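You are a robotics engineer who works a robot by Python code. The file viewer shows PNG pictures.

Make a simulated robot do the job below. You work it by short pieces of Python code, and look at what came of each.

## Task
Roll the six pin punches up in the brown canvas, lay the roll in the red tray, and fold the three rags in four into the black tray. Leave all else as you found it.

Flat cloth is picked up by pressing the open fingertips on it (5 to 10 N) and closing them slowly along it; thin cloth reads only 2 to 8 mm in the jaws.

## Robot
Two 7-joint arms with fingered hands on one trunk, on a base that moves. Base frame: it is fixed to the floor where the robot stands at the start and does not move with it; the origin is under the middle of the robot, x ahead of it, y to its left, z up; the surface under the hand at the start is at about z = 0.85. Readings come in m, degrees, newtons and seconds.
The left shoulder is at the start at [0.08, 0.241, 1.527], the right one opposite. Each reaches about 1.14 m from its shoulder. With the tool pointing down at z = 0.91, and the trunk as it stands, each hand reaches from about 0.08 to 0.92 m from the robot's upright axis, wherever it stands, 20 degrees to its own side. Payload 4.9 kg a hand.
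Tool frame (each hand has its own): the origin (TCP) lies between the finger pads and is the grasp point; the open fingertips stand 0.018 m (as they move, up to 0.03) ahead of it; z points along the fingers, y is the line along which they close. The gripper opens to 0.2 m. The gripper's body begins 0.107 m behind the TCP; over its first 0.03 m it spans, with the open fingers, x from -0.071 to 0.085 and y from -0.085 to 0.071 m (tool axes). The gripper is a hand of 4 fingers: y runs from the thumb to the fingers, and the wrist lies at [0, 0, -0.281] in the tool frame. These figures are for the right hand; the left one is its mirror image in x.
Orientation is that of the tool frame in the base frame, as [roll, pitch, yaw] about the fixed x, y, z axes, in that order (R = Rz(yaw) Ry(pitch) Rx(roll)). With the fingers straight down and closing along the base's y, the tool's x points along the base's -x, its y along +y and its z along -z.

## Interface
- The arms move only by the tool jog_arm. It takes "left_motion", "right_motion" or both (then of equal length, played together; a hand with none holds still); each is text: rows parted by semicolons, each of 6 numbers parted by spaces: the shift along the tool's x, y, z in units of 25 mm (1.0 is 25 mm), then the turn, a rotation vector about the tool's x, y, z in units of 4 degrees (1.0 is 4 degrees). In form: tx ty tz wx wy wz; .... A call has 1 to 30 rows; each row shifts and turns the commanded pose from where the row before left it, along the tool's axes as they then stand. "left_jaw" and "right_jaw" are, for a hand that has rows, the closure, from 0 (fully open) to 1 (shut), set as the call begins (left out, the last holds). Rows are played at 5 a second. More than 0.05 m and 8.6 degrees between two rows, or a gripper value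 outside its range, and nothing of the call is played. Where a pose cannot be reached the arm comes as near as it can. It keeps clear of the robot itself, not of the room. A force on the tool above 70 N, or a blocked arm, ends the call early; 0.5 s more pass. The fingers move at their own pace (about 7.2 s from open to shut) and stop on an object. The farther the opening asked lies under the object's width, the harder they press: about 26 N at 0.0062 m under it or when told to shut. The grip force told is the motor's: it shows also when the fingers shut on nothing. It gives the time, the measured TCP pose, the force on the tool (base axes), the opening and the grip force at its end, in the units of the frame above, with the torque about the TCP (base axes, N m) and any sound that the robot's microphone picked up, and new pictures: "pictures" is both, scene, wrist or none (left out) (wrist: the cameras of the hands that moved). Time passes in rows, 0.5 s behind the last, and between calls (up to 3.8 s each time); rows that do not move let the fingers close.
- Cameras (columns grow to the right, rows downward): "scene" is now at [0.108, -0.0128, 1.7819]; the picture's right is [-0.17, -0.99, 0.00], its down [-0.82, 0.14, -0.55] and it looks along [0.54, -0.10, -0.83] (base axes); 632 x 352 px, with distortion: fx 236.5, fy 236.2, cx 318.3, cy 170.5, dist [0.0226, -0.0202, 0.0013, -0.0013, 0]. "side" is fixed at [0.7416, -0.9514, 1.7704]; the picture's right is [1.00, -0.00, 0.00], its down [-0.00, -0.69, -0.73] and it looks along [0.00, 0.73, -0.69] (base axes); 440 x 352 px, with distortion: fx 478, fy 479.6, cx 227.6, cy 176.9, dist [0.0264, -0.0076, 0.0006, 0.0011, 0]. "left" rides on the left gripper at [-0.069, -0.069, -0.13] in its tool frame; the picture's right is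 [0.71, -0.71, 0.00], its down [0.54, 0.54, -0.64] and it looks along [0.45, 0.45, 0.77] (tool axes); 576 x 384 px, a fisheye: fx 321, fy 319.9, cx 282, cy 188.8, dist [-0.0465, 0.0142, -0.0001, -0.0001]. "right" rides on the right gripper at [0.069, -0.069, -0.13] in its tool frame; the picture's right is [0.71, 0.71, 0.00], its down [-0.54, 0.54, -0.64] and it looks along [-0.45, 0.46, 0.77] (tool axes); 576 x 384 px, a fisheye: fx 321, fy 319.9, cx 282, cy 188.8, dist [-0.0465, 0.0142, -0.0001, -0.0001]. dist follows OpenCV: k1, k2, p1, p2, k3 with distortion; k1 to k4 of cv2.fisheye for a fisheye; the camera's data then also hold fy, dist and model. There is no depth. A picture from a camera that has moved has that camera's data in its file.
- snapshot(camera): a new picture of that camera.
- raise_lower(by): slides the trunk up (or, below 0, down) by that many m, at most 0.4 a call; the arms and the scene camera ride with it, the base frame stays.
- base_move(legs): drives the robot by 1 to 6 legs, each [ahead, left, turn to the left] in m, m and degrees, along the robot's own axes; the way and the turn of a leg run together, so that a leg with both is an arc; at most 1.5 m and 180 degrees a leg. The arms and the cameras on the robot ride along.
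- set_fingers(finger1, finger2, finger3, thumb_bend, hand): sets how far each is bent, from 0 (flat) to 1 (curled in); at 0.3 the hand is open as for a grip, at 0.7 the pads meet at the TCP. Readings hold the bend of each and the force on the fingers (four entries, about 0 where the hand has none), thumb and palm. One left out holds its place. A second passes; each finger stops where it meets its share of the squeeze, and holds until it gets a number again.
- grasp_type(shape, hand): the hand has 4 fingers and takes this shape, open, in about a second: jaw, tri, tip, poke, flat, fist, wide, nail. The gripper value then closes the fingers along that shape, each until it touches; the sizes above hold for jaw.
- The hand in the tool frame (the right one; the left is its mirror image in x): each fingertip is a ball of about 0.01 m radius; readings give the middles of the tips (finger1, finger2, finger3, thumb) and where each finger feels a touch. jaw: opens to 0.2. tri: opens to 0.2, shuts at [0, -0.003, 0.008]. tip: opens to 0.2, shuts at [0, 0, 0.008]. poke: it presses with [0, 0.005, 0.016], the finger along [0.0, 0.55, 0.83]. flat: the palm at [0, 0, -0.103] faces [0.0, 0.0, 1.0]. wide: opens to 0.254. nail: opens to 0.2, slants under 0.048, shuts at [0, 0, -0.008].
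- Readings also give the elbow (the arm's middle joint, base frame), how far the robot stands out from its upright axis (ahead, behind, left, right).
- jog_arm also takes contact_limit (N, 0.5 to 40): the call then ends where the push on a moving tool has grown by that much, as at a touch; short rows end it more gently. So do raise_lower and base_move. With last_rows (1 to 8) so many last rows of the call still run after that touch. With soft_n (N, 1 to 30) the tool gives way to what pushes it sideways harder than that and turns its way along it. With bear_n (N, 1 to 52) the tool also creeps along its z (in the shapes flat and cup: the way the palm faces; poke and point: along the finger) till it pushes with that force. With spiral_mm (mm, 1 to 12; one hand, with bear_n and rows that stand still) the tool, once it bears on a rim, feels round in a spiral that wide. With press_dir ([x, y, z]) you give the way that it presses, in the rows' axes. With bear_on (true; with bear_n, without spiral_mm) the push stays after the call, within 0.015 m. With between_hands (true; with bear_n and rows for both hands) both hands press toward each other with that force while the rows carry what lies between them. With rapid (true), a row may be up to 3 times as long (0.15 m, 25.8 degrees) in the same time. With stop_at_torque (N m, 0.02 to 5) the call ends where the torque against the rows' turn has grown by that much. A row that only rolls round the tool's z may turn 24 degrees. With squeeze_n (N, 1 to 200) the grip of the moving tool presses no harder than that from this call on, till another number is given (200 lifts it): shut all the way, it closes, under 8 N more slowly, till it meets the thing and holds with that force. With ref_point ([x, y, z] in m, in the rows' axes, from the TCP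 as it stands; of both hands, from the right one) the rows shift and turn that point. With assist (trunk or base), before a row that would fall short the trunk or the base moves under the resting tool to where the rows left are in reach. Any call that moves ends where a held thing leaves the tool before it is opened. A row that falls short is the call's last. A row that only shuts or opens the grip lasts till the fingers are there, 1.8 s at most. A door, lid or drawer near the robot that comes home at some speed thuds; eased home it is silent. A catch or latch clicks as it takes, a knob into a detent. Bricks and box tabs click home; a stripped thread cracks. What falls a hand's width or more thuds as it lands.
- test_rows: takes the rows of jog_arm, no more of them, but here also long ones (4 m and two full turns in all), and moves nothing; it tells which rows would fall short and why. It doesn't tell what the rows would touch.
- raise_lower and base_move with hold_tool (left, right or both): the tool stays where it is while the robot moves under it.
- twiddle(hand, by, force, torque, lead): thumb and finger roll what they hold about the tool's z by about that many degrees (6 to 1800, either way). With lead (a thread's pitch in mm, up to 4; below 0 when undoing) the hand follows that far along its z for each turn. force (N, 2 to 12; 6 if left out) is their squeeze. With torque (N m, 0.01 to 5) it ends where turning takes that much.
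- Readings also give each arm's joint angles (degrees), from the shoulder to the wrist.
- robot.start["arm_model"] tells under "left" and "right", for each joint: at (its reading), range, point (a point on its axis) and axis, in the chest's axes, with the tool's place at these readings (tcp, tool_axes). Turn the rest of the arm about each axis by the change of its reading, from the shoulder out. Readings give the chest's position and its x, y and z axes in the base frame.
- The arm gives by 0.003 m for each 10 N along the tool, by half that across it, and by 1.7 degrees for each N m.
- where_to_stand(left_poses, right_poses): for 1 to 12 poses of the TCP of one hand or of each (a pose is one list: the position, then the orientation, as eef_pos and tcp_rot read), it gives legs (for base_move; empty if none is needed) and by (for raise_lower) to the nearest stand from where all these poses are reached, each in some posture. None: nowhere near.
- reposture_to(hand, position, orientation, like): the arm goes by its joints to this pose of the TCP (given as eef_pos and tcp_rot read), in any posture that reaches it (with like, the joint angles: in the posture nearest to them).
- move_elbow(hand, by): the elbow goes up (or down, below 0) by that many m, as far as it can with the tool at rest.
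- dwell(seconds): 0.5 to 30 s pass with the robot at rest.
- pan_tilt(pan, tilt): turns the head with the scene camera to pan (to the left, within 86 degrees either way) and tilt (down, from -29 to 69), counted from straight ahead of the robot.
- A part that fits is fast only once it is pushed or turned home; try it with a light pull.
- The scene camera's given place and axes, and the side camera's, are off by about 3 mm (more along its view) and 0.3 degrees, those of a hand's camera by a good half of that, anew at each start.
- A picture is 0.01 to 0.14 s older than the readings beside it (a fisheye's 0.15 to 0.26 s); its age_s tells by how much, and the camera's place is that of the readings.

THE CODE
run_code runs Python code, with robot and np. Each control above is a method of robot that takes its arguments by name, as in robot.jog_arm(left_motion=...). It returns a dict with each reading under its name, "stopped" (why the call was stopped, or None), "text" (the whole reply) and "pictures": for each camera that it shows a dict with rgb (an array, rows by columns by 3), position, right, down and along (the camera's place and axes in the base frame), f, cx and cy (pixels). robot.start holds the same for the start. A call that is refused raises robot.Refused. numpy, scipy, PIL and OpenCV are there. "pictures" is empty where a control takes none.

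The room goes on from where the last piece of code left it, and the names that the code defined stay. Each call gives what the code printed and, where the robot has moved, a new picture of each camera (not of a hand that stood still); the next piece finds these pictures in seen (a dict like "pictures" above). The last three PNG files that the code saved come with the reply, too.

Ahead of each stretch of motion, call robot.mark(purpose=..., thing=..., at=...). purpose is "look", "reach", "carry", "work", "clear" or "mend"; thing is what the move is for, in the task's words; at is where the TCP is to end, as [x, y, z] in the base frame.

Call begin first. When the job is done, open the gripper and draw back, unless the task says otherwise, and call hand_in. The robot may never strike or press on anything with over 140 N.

Request:
begin()

```text
The code runs in /workdir/runs/start0.
t: 0.0
left_eef_pos: [0.7164, 0.2862, 1.0822]
left_tcp_rot: [180.0, -0.1, -180.0]
left_wrist_force: [0.0, 0.0, 0.0]
left_torque: [0.0, 0.0, 0.0]
left_gripper_width: 0.2
left_finger_force: 0.0
left_shape: jaw
left_bend: [0.3, 0.3, 0.3, 0.3]
left_finger forces: [0.0, 0.1, 0.0, 0.0, 0.0, 0.0]
left_fingertips: [[-0.1098, -0.0003, 0.0082], [0.0002, 0.1104, 0.0086], [0.1099, -0.0007, 0.0078], [-0.0001, -0.1102, 0.0074]]
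left_joint angles: [40.0, 42.8, -54.3, 93.0, 37.7, -115.7, 114.2]
left_elbow: [0.348, 0.422, 1.216]
right_eef_pos: [0.6422, -0.2672, 1.0822]
right_tcp_rot: [-179.9, 0.0, 179.9]
right_wrist_force: [0.0, 0.0, 0.0]
right_torque: [0.0, 0.0, 0.0]
right_gripper_width: 0.2
right_finger_force: 0.1
right_shape: jaw
right_bend: [0.3, 0.3, 0.3, 0.3]
right_finger forces: [0.1, 0.0, 0.0, 0.1, 0.0, 0.1]
right_fingertips: [[0.1091, 0.0, 0.0085], [0.0004, 0.1087, 0.0074], [-0.1087, -0.0004, 0.0077], [-0.0003, -0.1098, 0.0076]]
right_joint angles: [56.3, 63.2, -89.4, 106.9, 64.0, -98.0, -41.4]
right_elbow: [0.336, -0.55, 1.326]
trunk travel left (down, up): [-0.545, 0.295]
robot x, y, heading: [-0.0024, 0.0002, 0.1]
stands out: [0.84, 0.3, 0.51, 0.64]
chest position: [0.0072, -0.0005, 1.5273]
chest axes: [[1.0, 0.0, -0.0047], [0.0, 1.0, 0.0004], [0.0047, -0.0004, 1.0]]
head pan, tilt: [-9.9, 56.3]
at 0 s; pictures: scene, right, left, side
```

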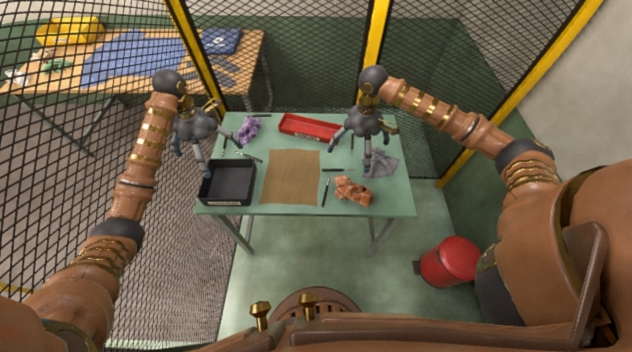

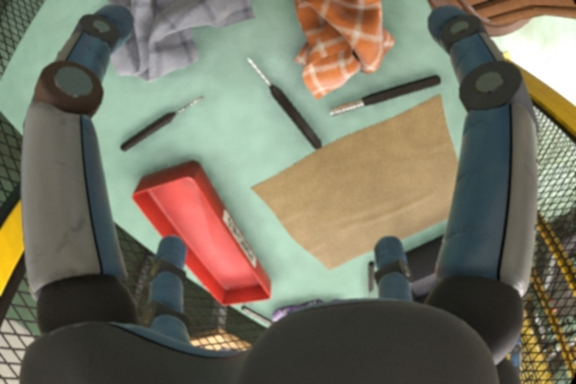

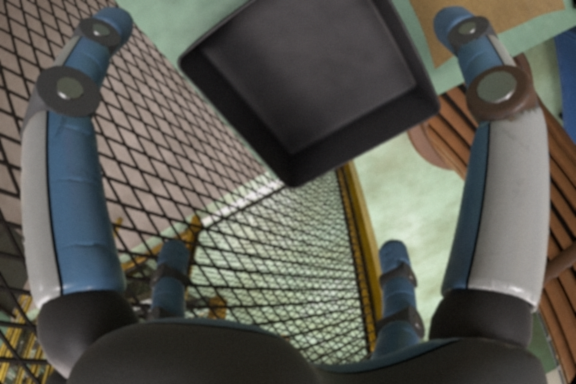

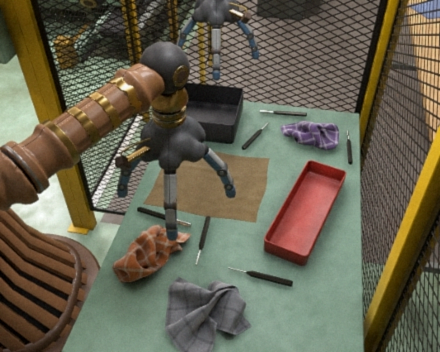

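```python
import cv2, os, json
from PIL import Image
print(robot.start.keys())
P=robot.start['pictures']
for k,v in P.items():
    print(k,{a:(b if a!='rgb' else b.shape) for a,b in v.items()})
def up(rgb,name,s=3,box=None):
    im=Image.fromarray(rgb)
    if box: im=im.crop(box)
    im=im.resize((int(im.width*s),int(im.height*s)),Image.LANCZOS); im.save(name)
up(P['scene']['rgb'],'a.png',6,(180,95,430,230))
up(P['side']['rgb'],'b.png',4,(80,70,380,352))
up(P['right']['rgb'],'c.png',2.5)
print(robot.start['arm_model'])
print(os.getcwd())
```

```text
dict_keys(['stopped', 'text', 't', 'left_eef_pos', 'left_tcp_rot', 'left_wrist_force', 'left_torque', 'left_gripper_width', 'left_finger_force', 'left_shape', 'left_bend', 'left_finger forces', 'left_fingertips', 'left_joint angles', 'left_elbow', 'right_eef_pos', 'right_tcp_rot', 'right_wrist_force', 'right_torque', 'right_gripper_width', 'right_finger_force', 'right_shape', 'right_bend', 'right_finger forces', 'right_fingertips', 'right_joint angles', 'right_elbow', 'trunk travel left (down, up)', 'robot x, y, heading', 'stands out', 'chest position', 'chest axes', 'head pan, tilt', 'pictures', 'arm_model'])
scene {'position': array([ 0.108 , -0.0128,  1.7819]), 'right': array([-1.722e-01, -9.851e-01,  5.000e-04]), 'down': array([-0.8226,  0.1436, -0.5502]), 'along': array([ 0.5419, -0.0952, -0.835 ]), 'f': 236.5, 'cx': 318.3, 'cy': 170.5, 'fy': 236.2, 'dist': array([ 0.0226, -0.0202,  0.0013, -0.0013,  0.    ]), 'model': 'radial', 'age_s': 0.047, 'rgb': (352, 632, 3)}
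right {'position': array([ 0.574 , -0.335 ,  1.2118]), 'right': array([-0.7062,  0.708 , -0.0009]), 'down': array([0.5417, 0.5413, 0.643 ]), 'along': array([ 0.4557,  0.4537, -0.7659]), 'f': 321.0, 'cx': 282.0, 'cy': 188.8, 'fy': 319.9, 'dist': array([-0.0465,  0.0142, -0.0001, -0.0001]), 'model': 'fisheye', 'age_s': 0.232, 'rgb': (384, 576, 3)}
left {'position': array([0.7851, 0.2175, 1.2117]), 'right': array([-7.070e-01, -7.072e-01, -1.000e-04]), 'down': array([-0.5412,  0.541 ,  0.6437]), 'along': array([-0.4552,  0.4552, -0.7653]), 'f': 321.0, 'cx': 282.0, 'cy': 188.8, 'fy': 319.9, 'dist': array([-0.0465,  0.0142, -0.0001, -0.0001]), 'model': 'fisheye', 'age_s': 0.167, 'rgb': (384, 576, 3)}
side {'position': array([ 0.7416, -0.9514,  1.7704]), 'right': array([ 1.    , -0.0031,  0.    ]), 'down': array([-0.0021, -0.6873, -0.7264]), 'along': array([ 0.0022,  0.7264, -0.6873]), 'f': 478.0, 'cx': 227.6, 'cy': 176.9, 'fy': 479.6, 'dist': array([ 0.0264, -0.0076,  0.0006,  0.0011,  0.    ]), 'model': 'radial', 'age_s': 0.058, 'rgb': (352, 440, 3)}
{'left': {'at': [39.97, 42.83, -54.25, 93.05, 37.72, -115.65, 114.22], 'range': [[-107.0, 107.0], [-66.0, 124.0], [-147.0, 147.0], [2.0, 147.0], [-164.0, 164.0], [-115.0, 115.0], [-172.0, 172.0]], 'point': [[0.0723, 0.2415, 0.1107], [0.0728, 0.2415, 0.0004], [0.1432, 0.3, -0.0977], [0.3425, 0.4223, -0.3099], [0.4742, 0.3908, -0.2812], [0.704, 0.2871, -0.1578], [0.7046, 0.2871, -0.2278]], 'axis': [[-0.0047, 0.0004, 1.0], [0.6423, -0.7664, 0.0033], [-0.5245, -0.4364, 0.731], [-0.0783, -0.8302, -0.5519], [-0.8187, 0.3694, -0.4396], [-0.4099, -0.9121, -0.003], [-0.008, 0.0003, 1.0]], 'slides': [False, False, False, False, False, False, False], 'tcp': [0.7062, 0.287, -0.4385], 'tool_axes': [[-1.0, -0.0003, -0.008], [-0.0003, 1.0, -0.0003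], [0.008, -0.0003, -1.0]]}, 'right': {'at': [56.32, 63.16, -89.39, 106.9, 64.05, -97.95, -41.38], 'range': [[-107.0, 107.0], [-66.0, 124.0], [-147.0, 147.0], [2.0, 147.0], [-164.0, 164.0], [-115.0, 115.0], [-172.0, 172.0]], 'point': [[0.0723, -0.2404, 0.1109], [0.0728, -0.2404, 0.0006], [0.1395, -0.34, -0.0596], [0.3296, -0.5497, -0.1996], [0.4458, -0.4744, -0.1983], [0.6294, -0.2659, -0.1581], [0.6301, -0.2661, -0.2281]], 'axis': [[0.0047, -0.0004, -1.0], [-0.8321, -0.5546, -0.0037], [0.497, -0.7426, -0.4489], [0.2373, -0.3813, 0.8935], [0.6542, 0.7427, 0.1432], [0.7496, -0.6618, 0.0083], [0.0095, -0.0018, -1.0]], 'slides': [False, False, False, False, False, False, False], 'tcp': [0.6321, -0.2664, -0.4388], 'tool_axes': [[-1.0, 0.001, -0.0095], [0.001, 1.0, -0.0018], [0.0095, -0.0018, -1.0]]}}
/workdir/runs/start0
at 0 s; pictures: a.png, b.png, c.png
```

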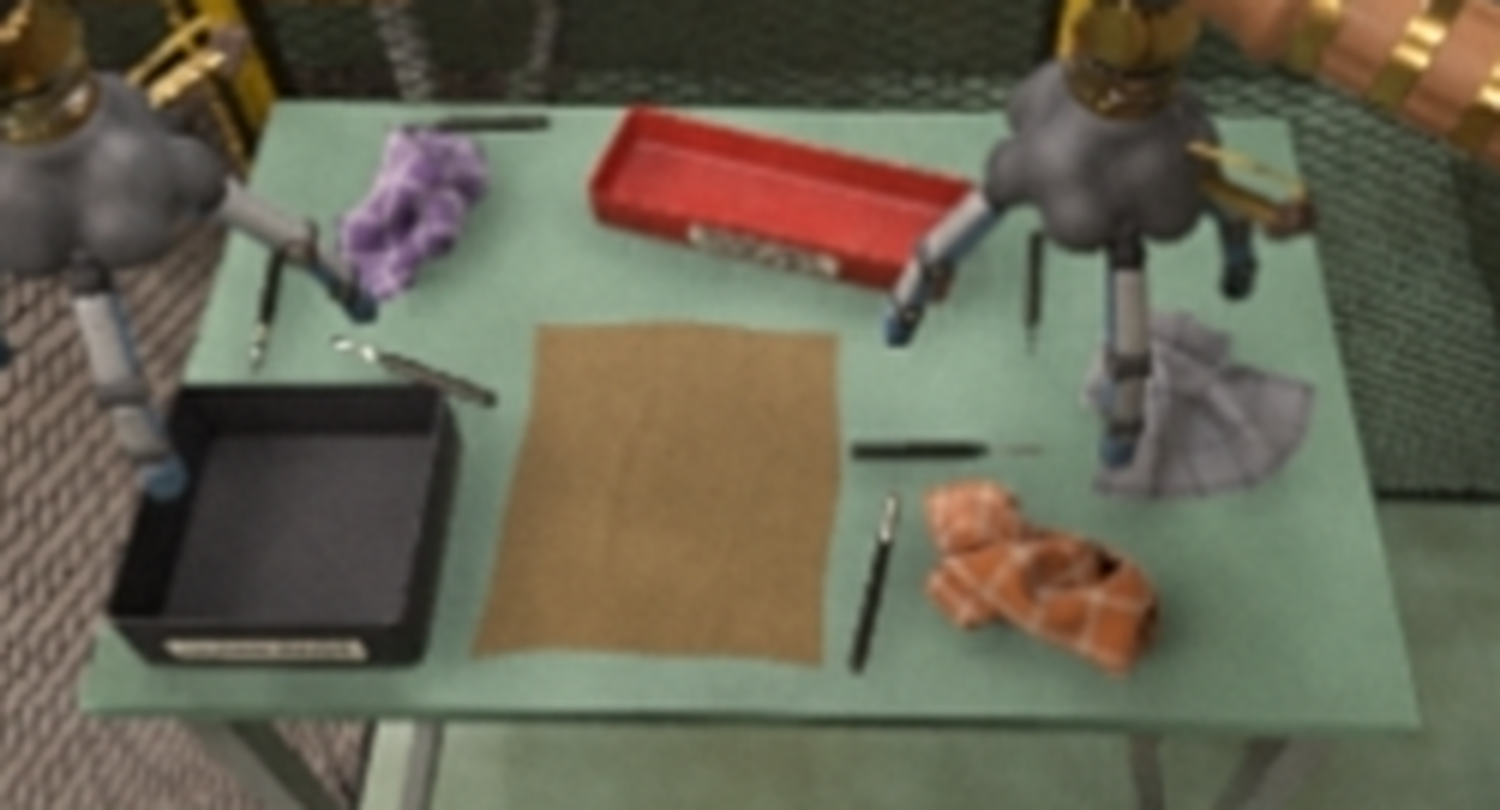

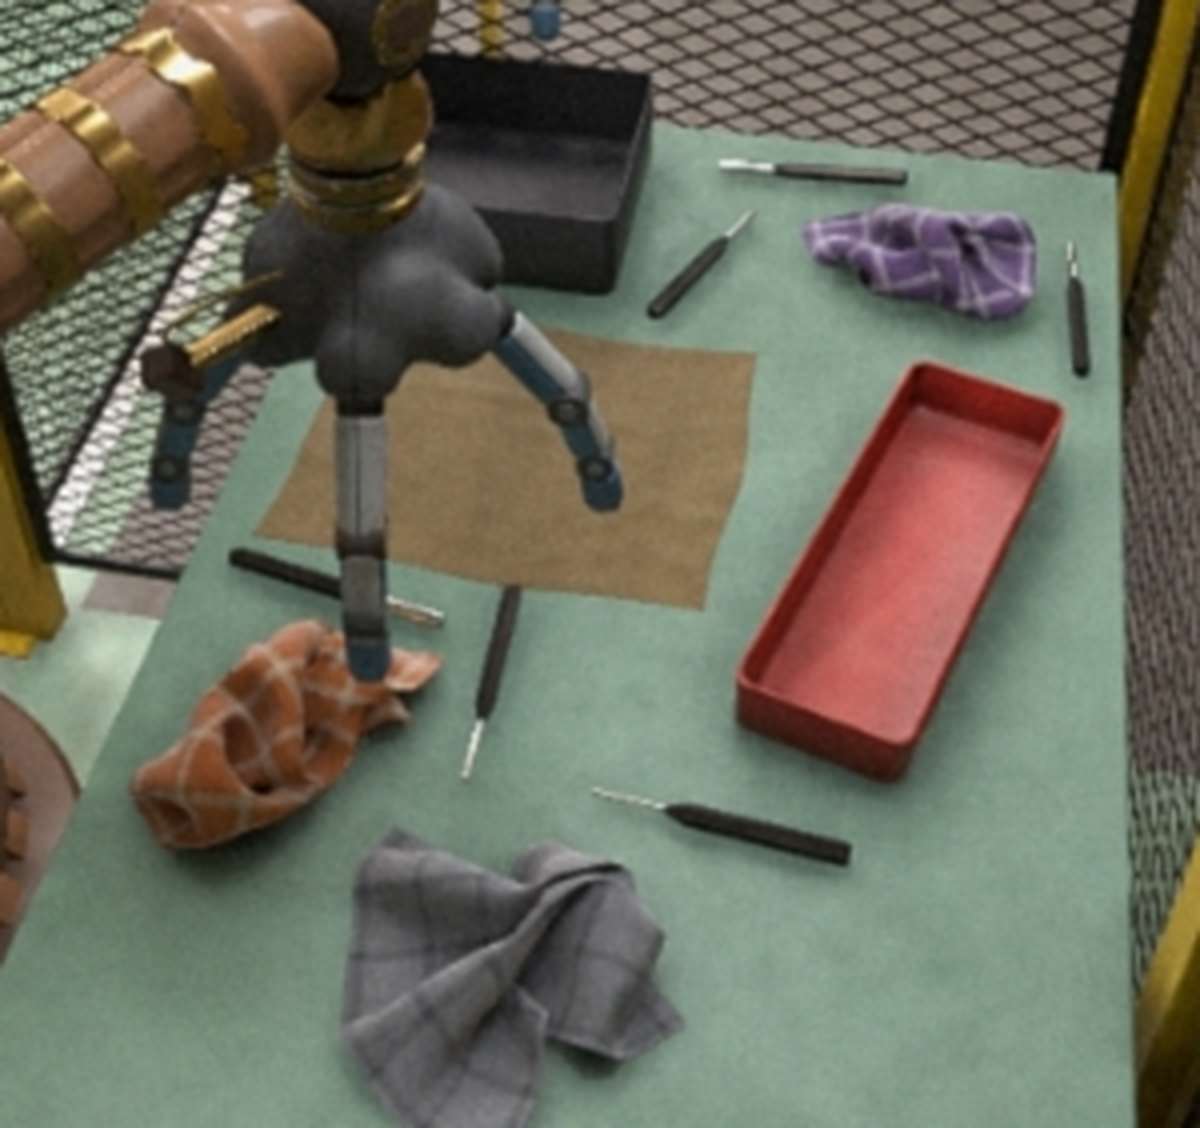

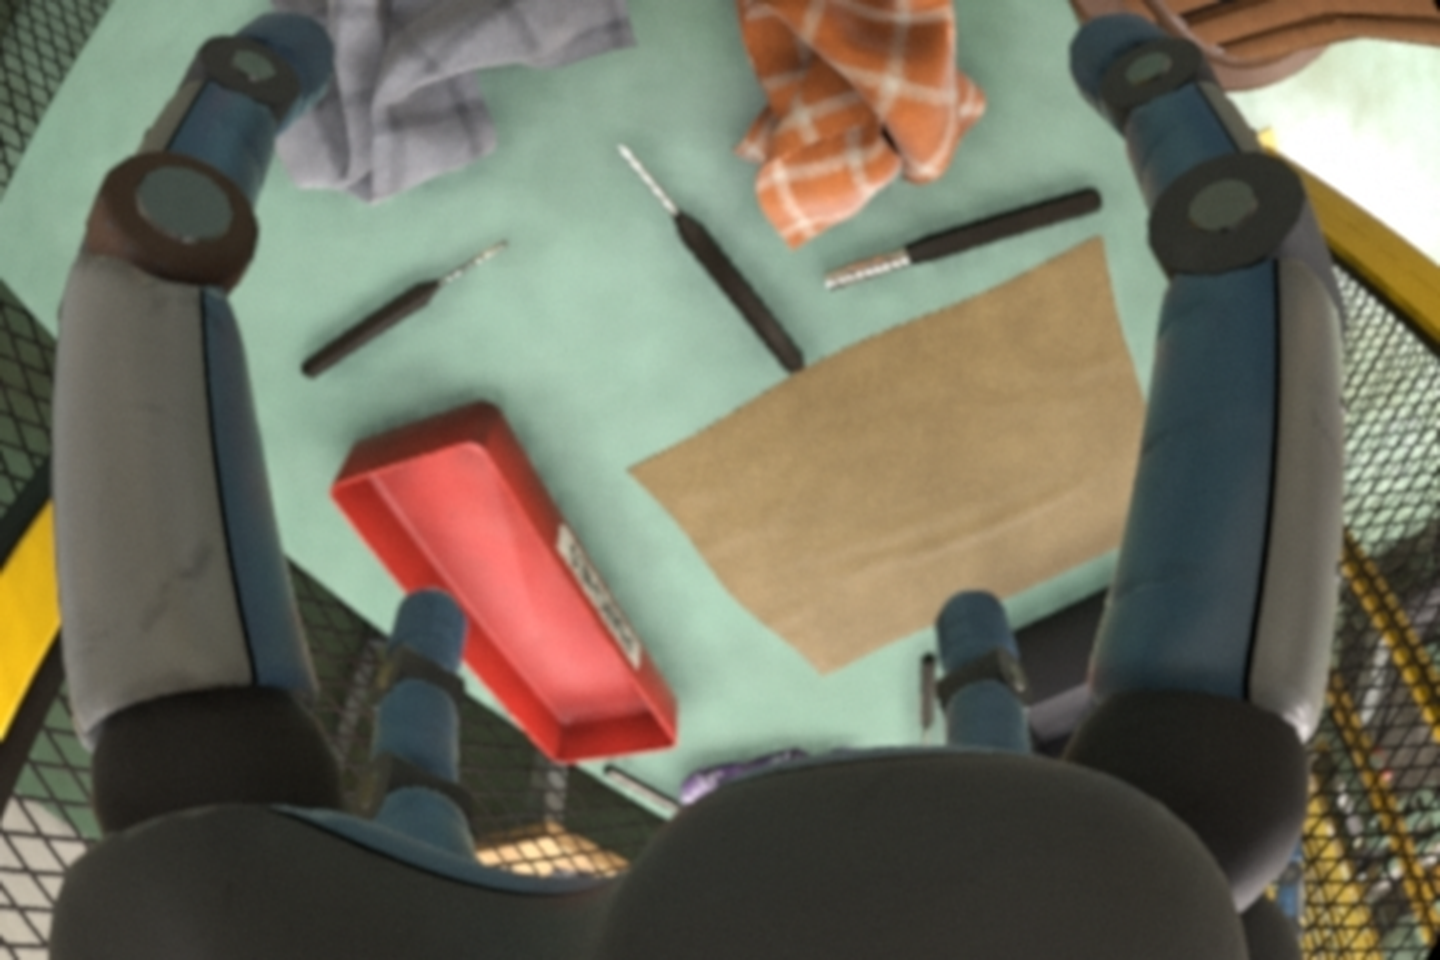

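```python
from scipy.spatial.transform import Rotation as Rot
def proj(c,pts):
    pts=np.asarray(pts,float).reshape(-1,3)
    d=pts-np.array(c['position'])
    X=d@np.array(c['right']);Y=d@np.array(c['down']);Z=d@np.array(c['along'])
    k=c['dist']
    if c['model']=='fisheye':
        r=np.hypot(X,Y);th=np.arctan2(r,Z)
        td=th*(1+k[0]*th**2+k[1]*th**4+k[2]*th**6+k[3]*th**8)
        s=td/np.maximum(r,1e-9);x=X*s;y=Y*s
        bad=th>1.5
    else:
        bad=Z<0.01
        Z=np.maximum(Z,0.01)
        a=X/Z;b=Y/Z;r2=a*a+b*b
        rad=1+k[0]*r2+k[1]*r2**2+k[4]*r2**3
        x=a*rad+2*k[2]*a*b+k[3]*(r2+2*a*a);y=b*rad+k[2]*(r2+2*b*b)+2*k[3]*a*b
        bad|=r2>3
    uv=np.c_[x*c['f']+c['cx'],y*c['fy']+c['cy']]
    uv[bad]=-1e4
    return uv
def ray(c,u,v):
    K=np.array([[c['f'],0,c['cx']],[0,c['fy'],c['cy']],[0,0,1]])
    p=np.array([[[u,v]]],float)
    if c['model']=='fisheye': q=cv2.fisheye.undistortPoints(p,K,np.array(c['dist'],float)[:4])
    else: q=cv2.undistortPoints(p,K,np.array(c['dist'],float))
    a,b=q[0,0]
    d=a*np.array(c['right'])+b*np.array(c['down'])+np.array(c['along'])
    return np.array(c['position']),d/np.linalg.norm(d)
def onz(c,u,v,z=0.85):
    o,d=ray(c,u,v);return o+d*(z-o[2])/d[2]
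def tri(*obs):
    A=np.zeros((3,3));b=np.zeros(3);rs=[]
    for c,u,v in obs:
        o,d=ray(c,u,v);M=np.eye(3)-np.outer(d,d);A+=M;b+=M@o;rs.append((o,M))
    p=np.linalg.solve(A,b)
    return p,[round(float(np.linalg.norm(M@(p-o))),4) for o,M in rs]
def ortho(c,name=None,x=(0.35,1.15),y=(-0.7,0.5),z=0.85,res=0.001,grid=0.05,marks=None):
    # picture: up = +x, left = +y
    xs=np.arange(x[1],x[0],-res);ys=np.arange(y[1],y[0],-res)
    XX,YY=np.meshgrid(xs,ys,indexing='ij')
    uv=proj(c,np.c_[XX.ravel(),YY.ravel(),np.full(XX.size,z)]).astype(np.float32)
    im=cv2.remap(np.ascontiguousarray(c['rgb']),uv[:,0].reshape(XX.shape),uv[:,1].reshape(XX.shape),cv2.INTER_CUBIC)
    if grid:
        ov=im.copy()
        for gx in np.arange(np.ceil(x[0]/grid)*grid,x[1],grid):
            r=int(round((x[1]-gx)/res));cv2.line(ov,(0,r),(im.shape[1],r),(255,255,0),1)
        for gy in np.arange(np.ceil(y[0]/grid)*grid,y[1],grid):
            q=int(round((y[1]-gy)/res));cv2.line(ov,(q,0),(q,im.shape[0]),(255,255,0),1)
        im=cv2.addWeighted(ov,0.3,im,0.7,0)
        for gx in np.arange(np.ceil(x[0]/grid)*grid,x[1],grid):
            r=int(round((x[1]-gx)/res));cv2.putText(im,'%.2f'%gx,(2,r-2),0,0.4,(255,255,255),1)
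        for gy in np.arange(np.ceil(y[0]/grid)*grid,y[1],grid):
            q=int(round((y[1]-gy)/res));cv2.putText(im,'%.2f'%gy,(q+1,12),0,0.4,(255,255,255),1)
    if marks is not None:
        for m in marks:
            cv2.circle(im,(int(round((y[1]-m[1])/res)),int(round((x[1]-m[0])/res))),4,(0,255,255),1)
    if name: Image.fromarray(im).save(name)
    return im
ortho(P['scene'],'a.png');ortho(P['side'],'b.png');ortho(P['right'],'c.png')
# canvas corners
for s,d in [((538,326),(756,352)),((837,336),(705,608)),((823,664),(254,535))]:
    print(tri((P['scene'],180+s[0]/6-.5,95+s[1]/6-.5),(P['side'],80+d[0]/4-.5,70+d[1]/4-.5)))
```

```text
(array([0.86718901, 0.09668787, 0.86155801]), [0.0058, 0.0058])
(array([ 0.81934504, -0.14451749,  0.85649817]), [0.0054, 0.0054])
(array([ 0.52725957, -0.08380619,  0.86059452]), [0.0063, 0.0063])
at 0 s; pictures: a.png, b.png, c.png
```

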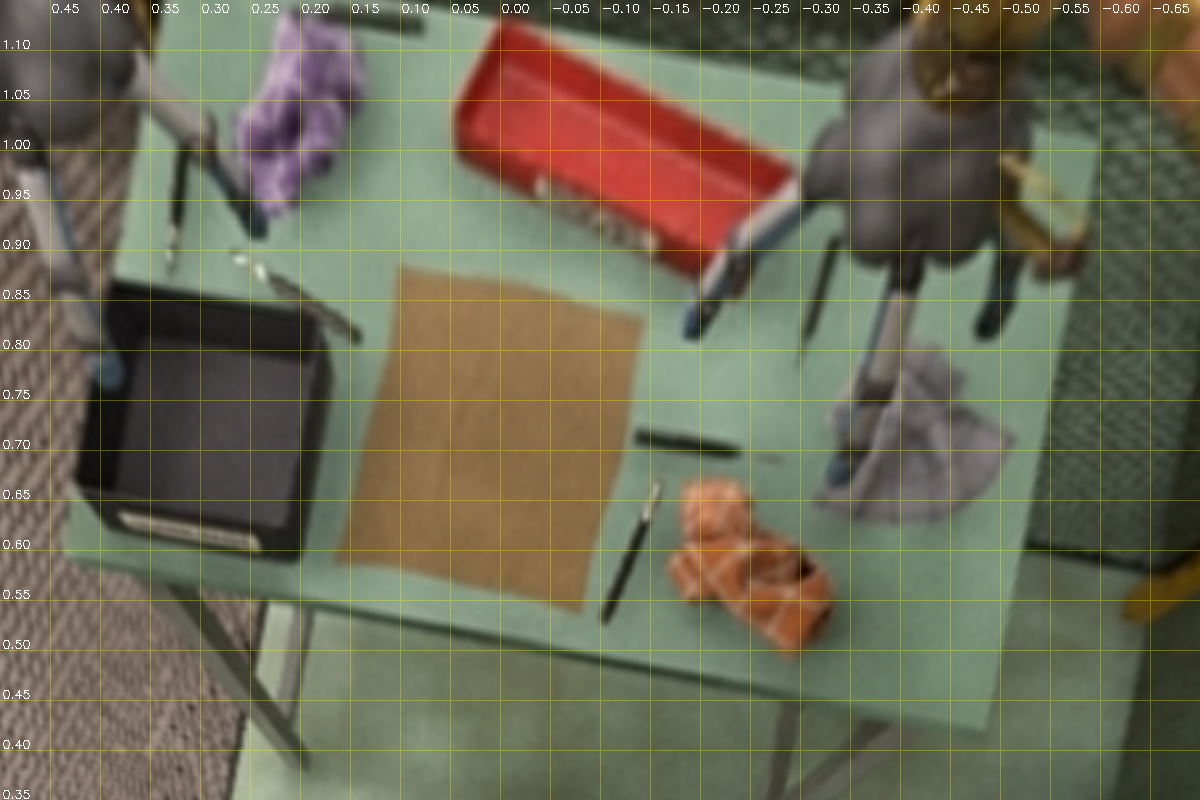

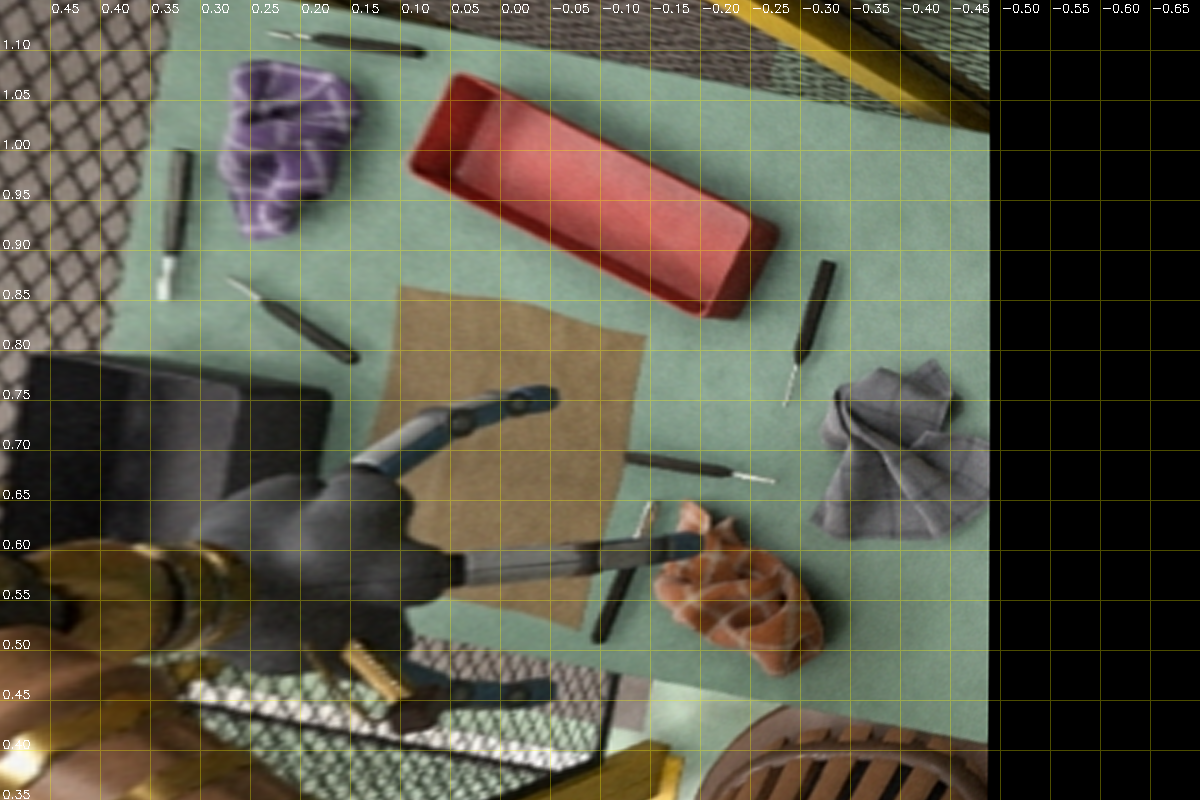

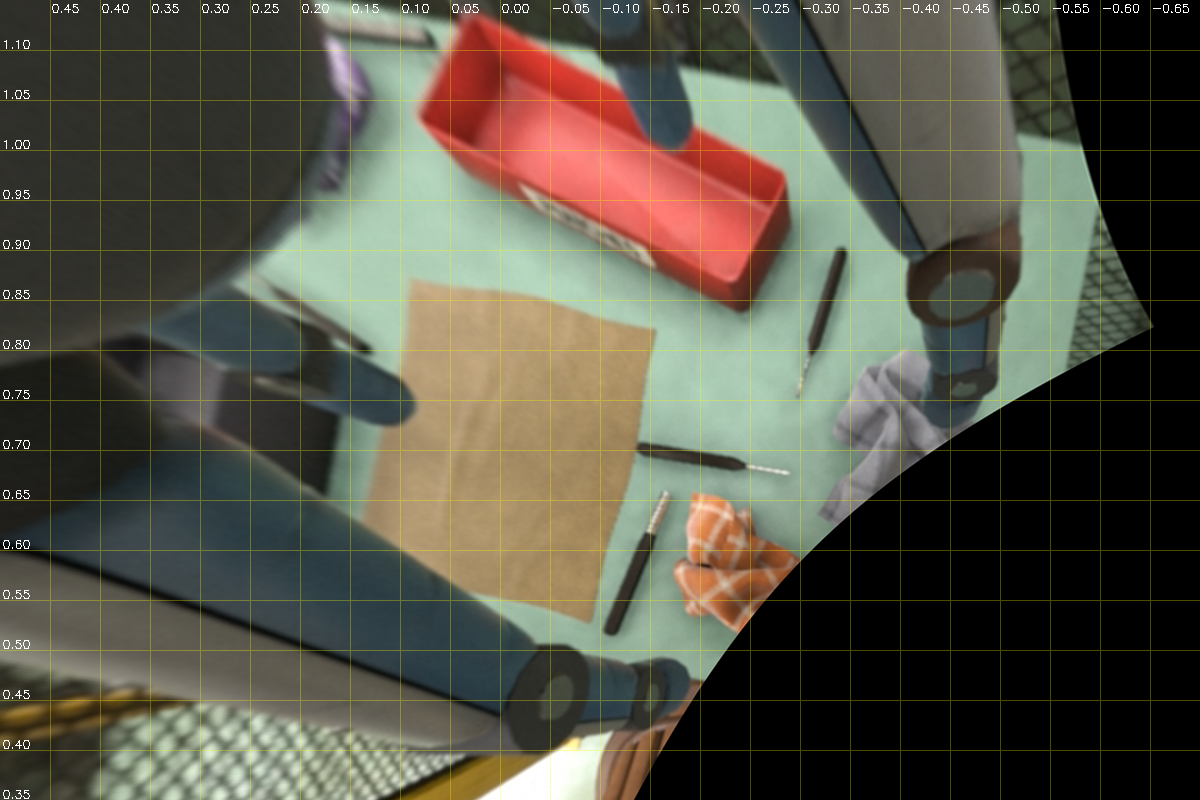

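```python
import time
def snap(cam,n=1):
    rs=[robot.snapshot(camera=cam) for i in range(n)]
    cs=[r['pictures'][cam] for r in rs]
    c=dict(cs[-1]); c['rgb']=np.clip(np.mean([q['rgb'].astype(float) for q in cs],0)+.5,0,255).astype(np.uint8)
    return c
t0=time.time()
S0=snap('scene',6);D0=snap('side',6);R0=snap('right',3);L0=snap('left',3)
print(time.time()-t0)
ortho(S0,'a.png',x=(-0.2,2.2),y=(-1.3,1.1),z=0.0,res=0.0025,grid=0.2)
up(S0['rgb'],'b.png',2.5);up(D0['rgb'],'c.png',3)
print([m for m in dir(robot) if not m.startswith('_')])
```

```text
10.058612585067749
['Refused', 'start']
at 0 s; pictures: a.png, b.png, c.png
```

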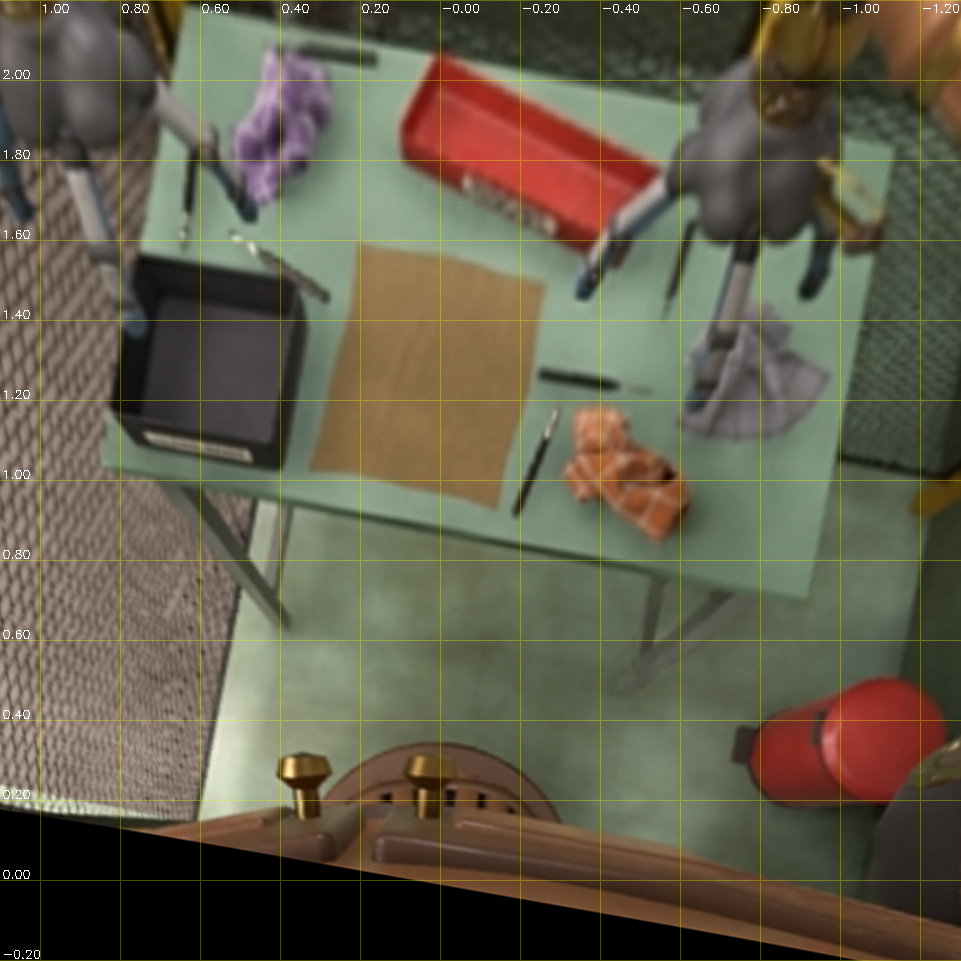

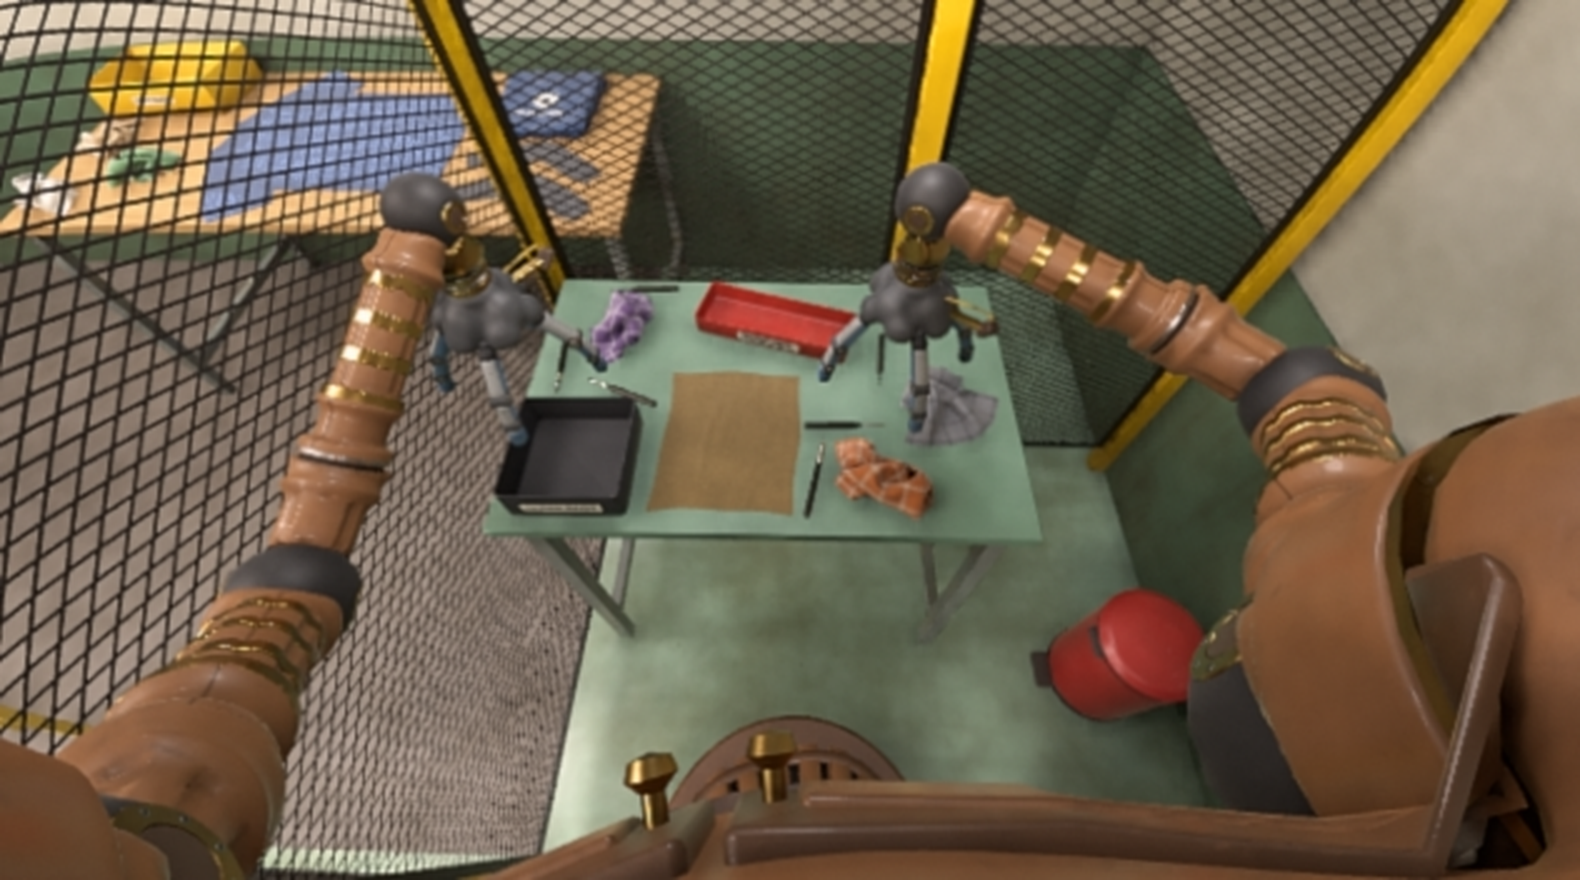

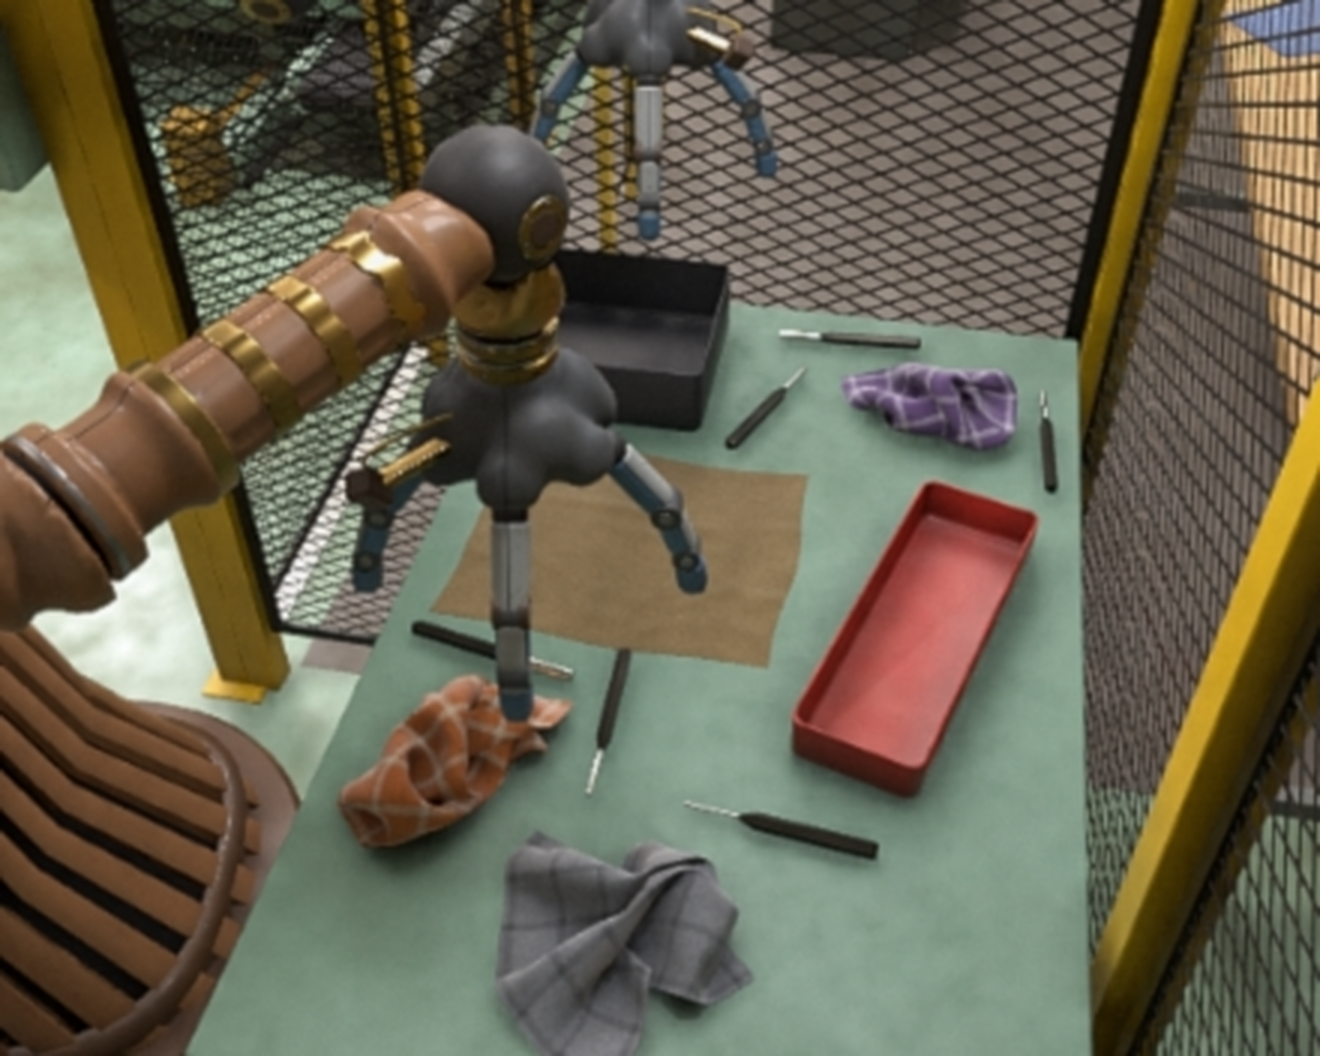

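```python
TH=np.radians(-10.3)
U=np.array([np.cos(TH),np.sin(TH),0]);V=np.array([-np.sin(TH),np.cos(TH),0]);Zv=np.array([0,0,1.])
def T(p): p=np.asarray(p);return np.round(np.array([p@U,p@V,p[2]]),4)
def B(u,v,z): return u*U+v*V+z*Zv
def vline(*obs):
    A=[];b=[]
    for c,u,v in obs:
        o,d=ray(c,u,v);n=np.array([-d[1],d[0]]);n/=np.linalg.norm(n);A.append(n);b.append(n@o[:2])
    p=np.linalg.lstsq(np.array(A),np.array(b),rcond=None)[0];return np.r_[p,0]
up(S0['rgb'],'a.png',6,(140,0,420,130));up(D0['rgb'],'b.png',5,(300,0,440,352))
s=lambda x,y:(S0,x/2.5-.3,y/2.5-.3);d=lambda x,y:(D0,x/3-.33,y/3-.33)
print('corner post',T(vline(s(432,0),s(505,180),s(545,260),d(1182,0),d(1112,270))))
print('mid post',T(vline(s(956,0),s(925,150),d(1310,440),d(1125,980))))
print('mid post left frame',T(vline(s(927,0),s(890,270))) if 0 else '')
for nm,a in [('table FL',s(485,533)),('FR',s(1041,540)),('BL',s(566,280)),('BR',s(988,288)),('BL side',d(1078,341)),('back side',d(1092,1000)),('left side',d(735,303)),('front side',d(190,1052)),('front side',d(440,495))]:
    print(nm,T(onz(*a,0.855)))
print('near-left post foot',T(onz(*d(255,685),0.0)), 'right post foot',T(onz(*s(1098,465),0)))
for z in (0,0.1,0.15,0.2):
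    print(z,'left rail scene',T(onz(*s(600,560),z)),T(onz(*s(542,840),z)),'side',T(onz(*d(280,630),z)),T(onz(*d(380,640),z)),'back rail',T(onz(*s(1030,443),z)),T(onz(*s(1090,446),z)))
```

```text
corner post [1.1209 0.5602 0.    ]
mid post [ 1.1118 -0.2197  0.    ]
mid post left frame 
table FL [0.504  0.5283 0.855 ]
FR [ 0.4971 -0.3981  0.855 ]
BL [1.1099 0.5276 0.855 ]
BR [ 1.0924 -0.4124  0.855 ]
BL side [1.0949 0.5167 0.855 ]
back side [ 1.0882 -0.2617  0.855 ]
left side [0.7208 0.5232 0.855 ]
front side [ 0.4928 -0.4061  0.855 ]
front side [0.4917 0.1581 0.855 ]
near-left post foot [-0.0468  0.5645  0.    ] right post foot [ 1.1335 -1.0292 -0.    ]
0 left rail scene [0.7796 0.625  0.    ] [0.0635 0.6294 0.    ] side [-0.0525  0.6851  0.    ] [ 0.1193  0.6928 -0.    ] back rail [ 1.2211 -0.8139 -0.    ] [ 1.2104 -1.0223  0.    ]
0.1 left rail scene [0.7419 0.5903 0.1   ] [0.066  0.5944 0.1   ] side [0.0013 0.6011 0.1   ] [0.1634 0.6082 0.1   ] back rail [ 1.1586 -0.7678  0.1   ] [ 1.1486 -0.9645  0.1   ]
0.15 left rail scene [0.7231 0.573  0.15  ] [0.0673 0.577  0.15  ] side [0.0282 0.559  0.15  ] [0.1855 0.566  0.15  ] back rail [ 1.1274 -0.7448  0.15  ] [ 1.1177 -0.9357  0.15  ]
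0.2 left rail scene [0.7043 0.5556 0.2   ] [0.0685 0.5595 0.2   ] side [0.0551 0.517  0.2   ] [0.2075 0.5237 0.2   ] back rail [ 1.0962 -0.7218  0.2   ] [ 1.0868 -0.9068  0.2   ]
at 0 s; pictures: a.png, b.png
```

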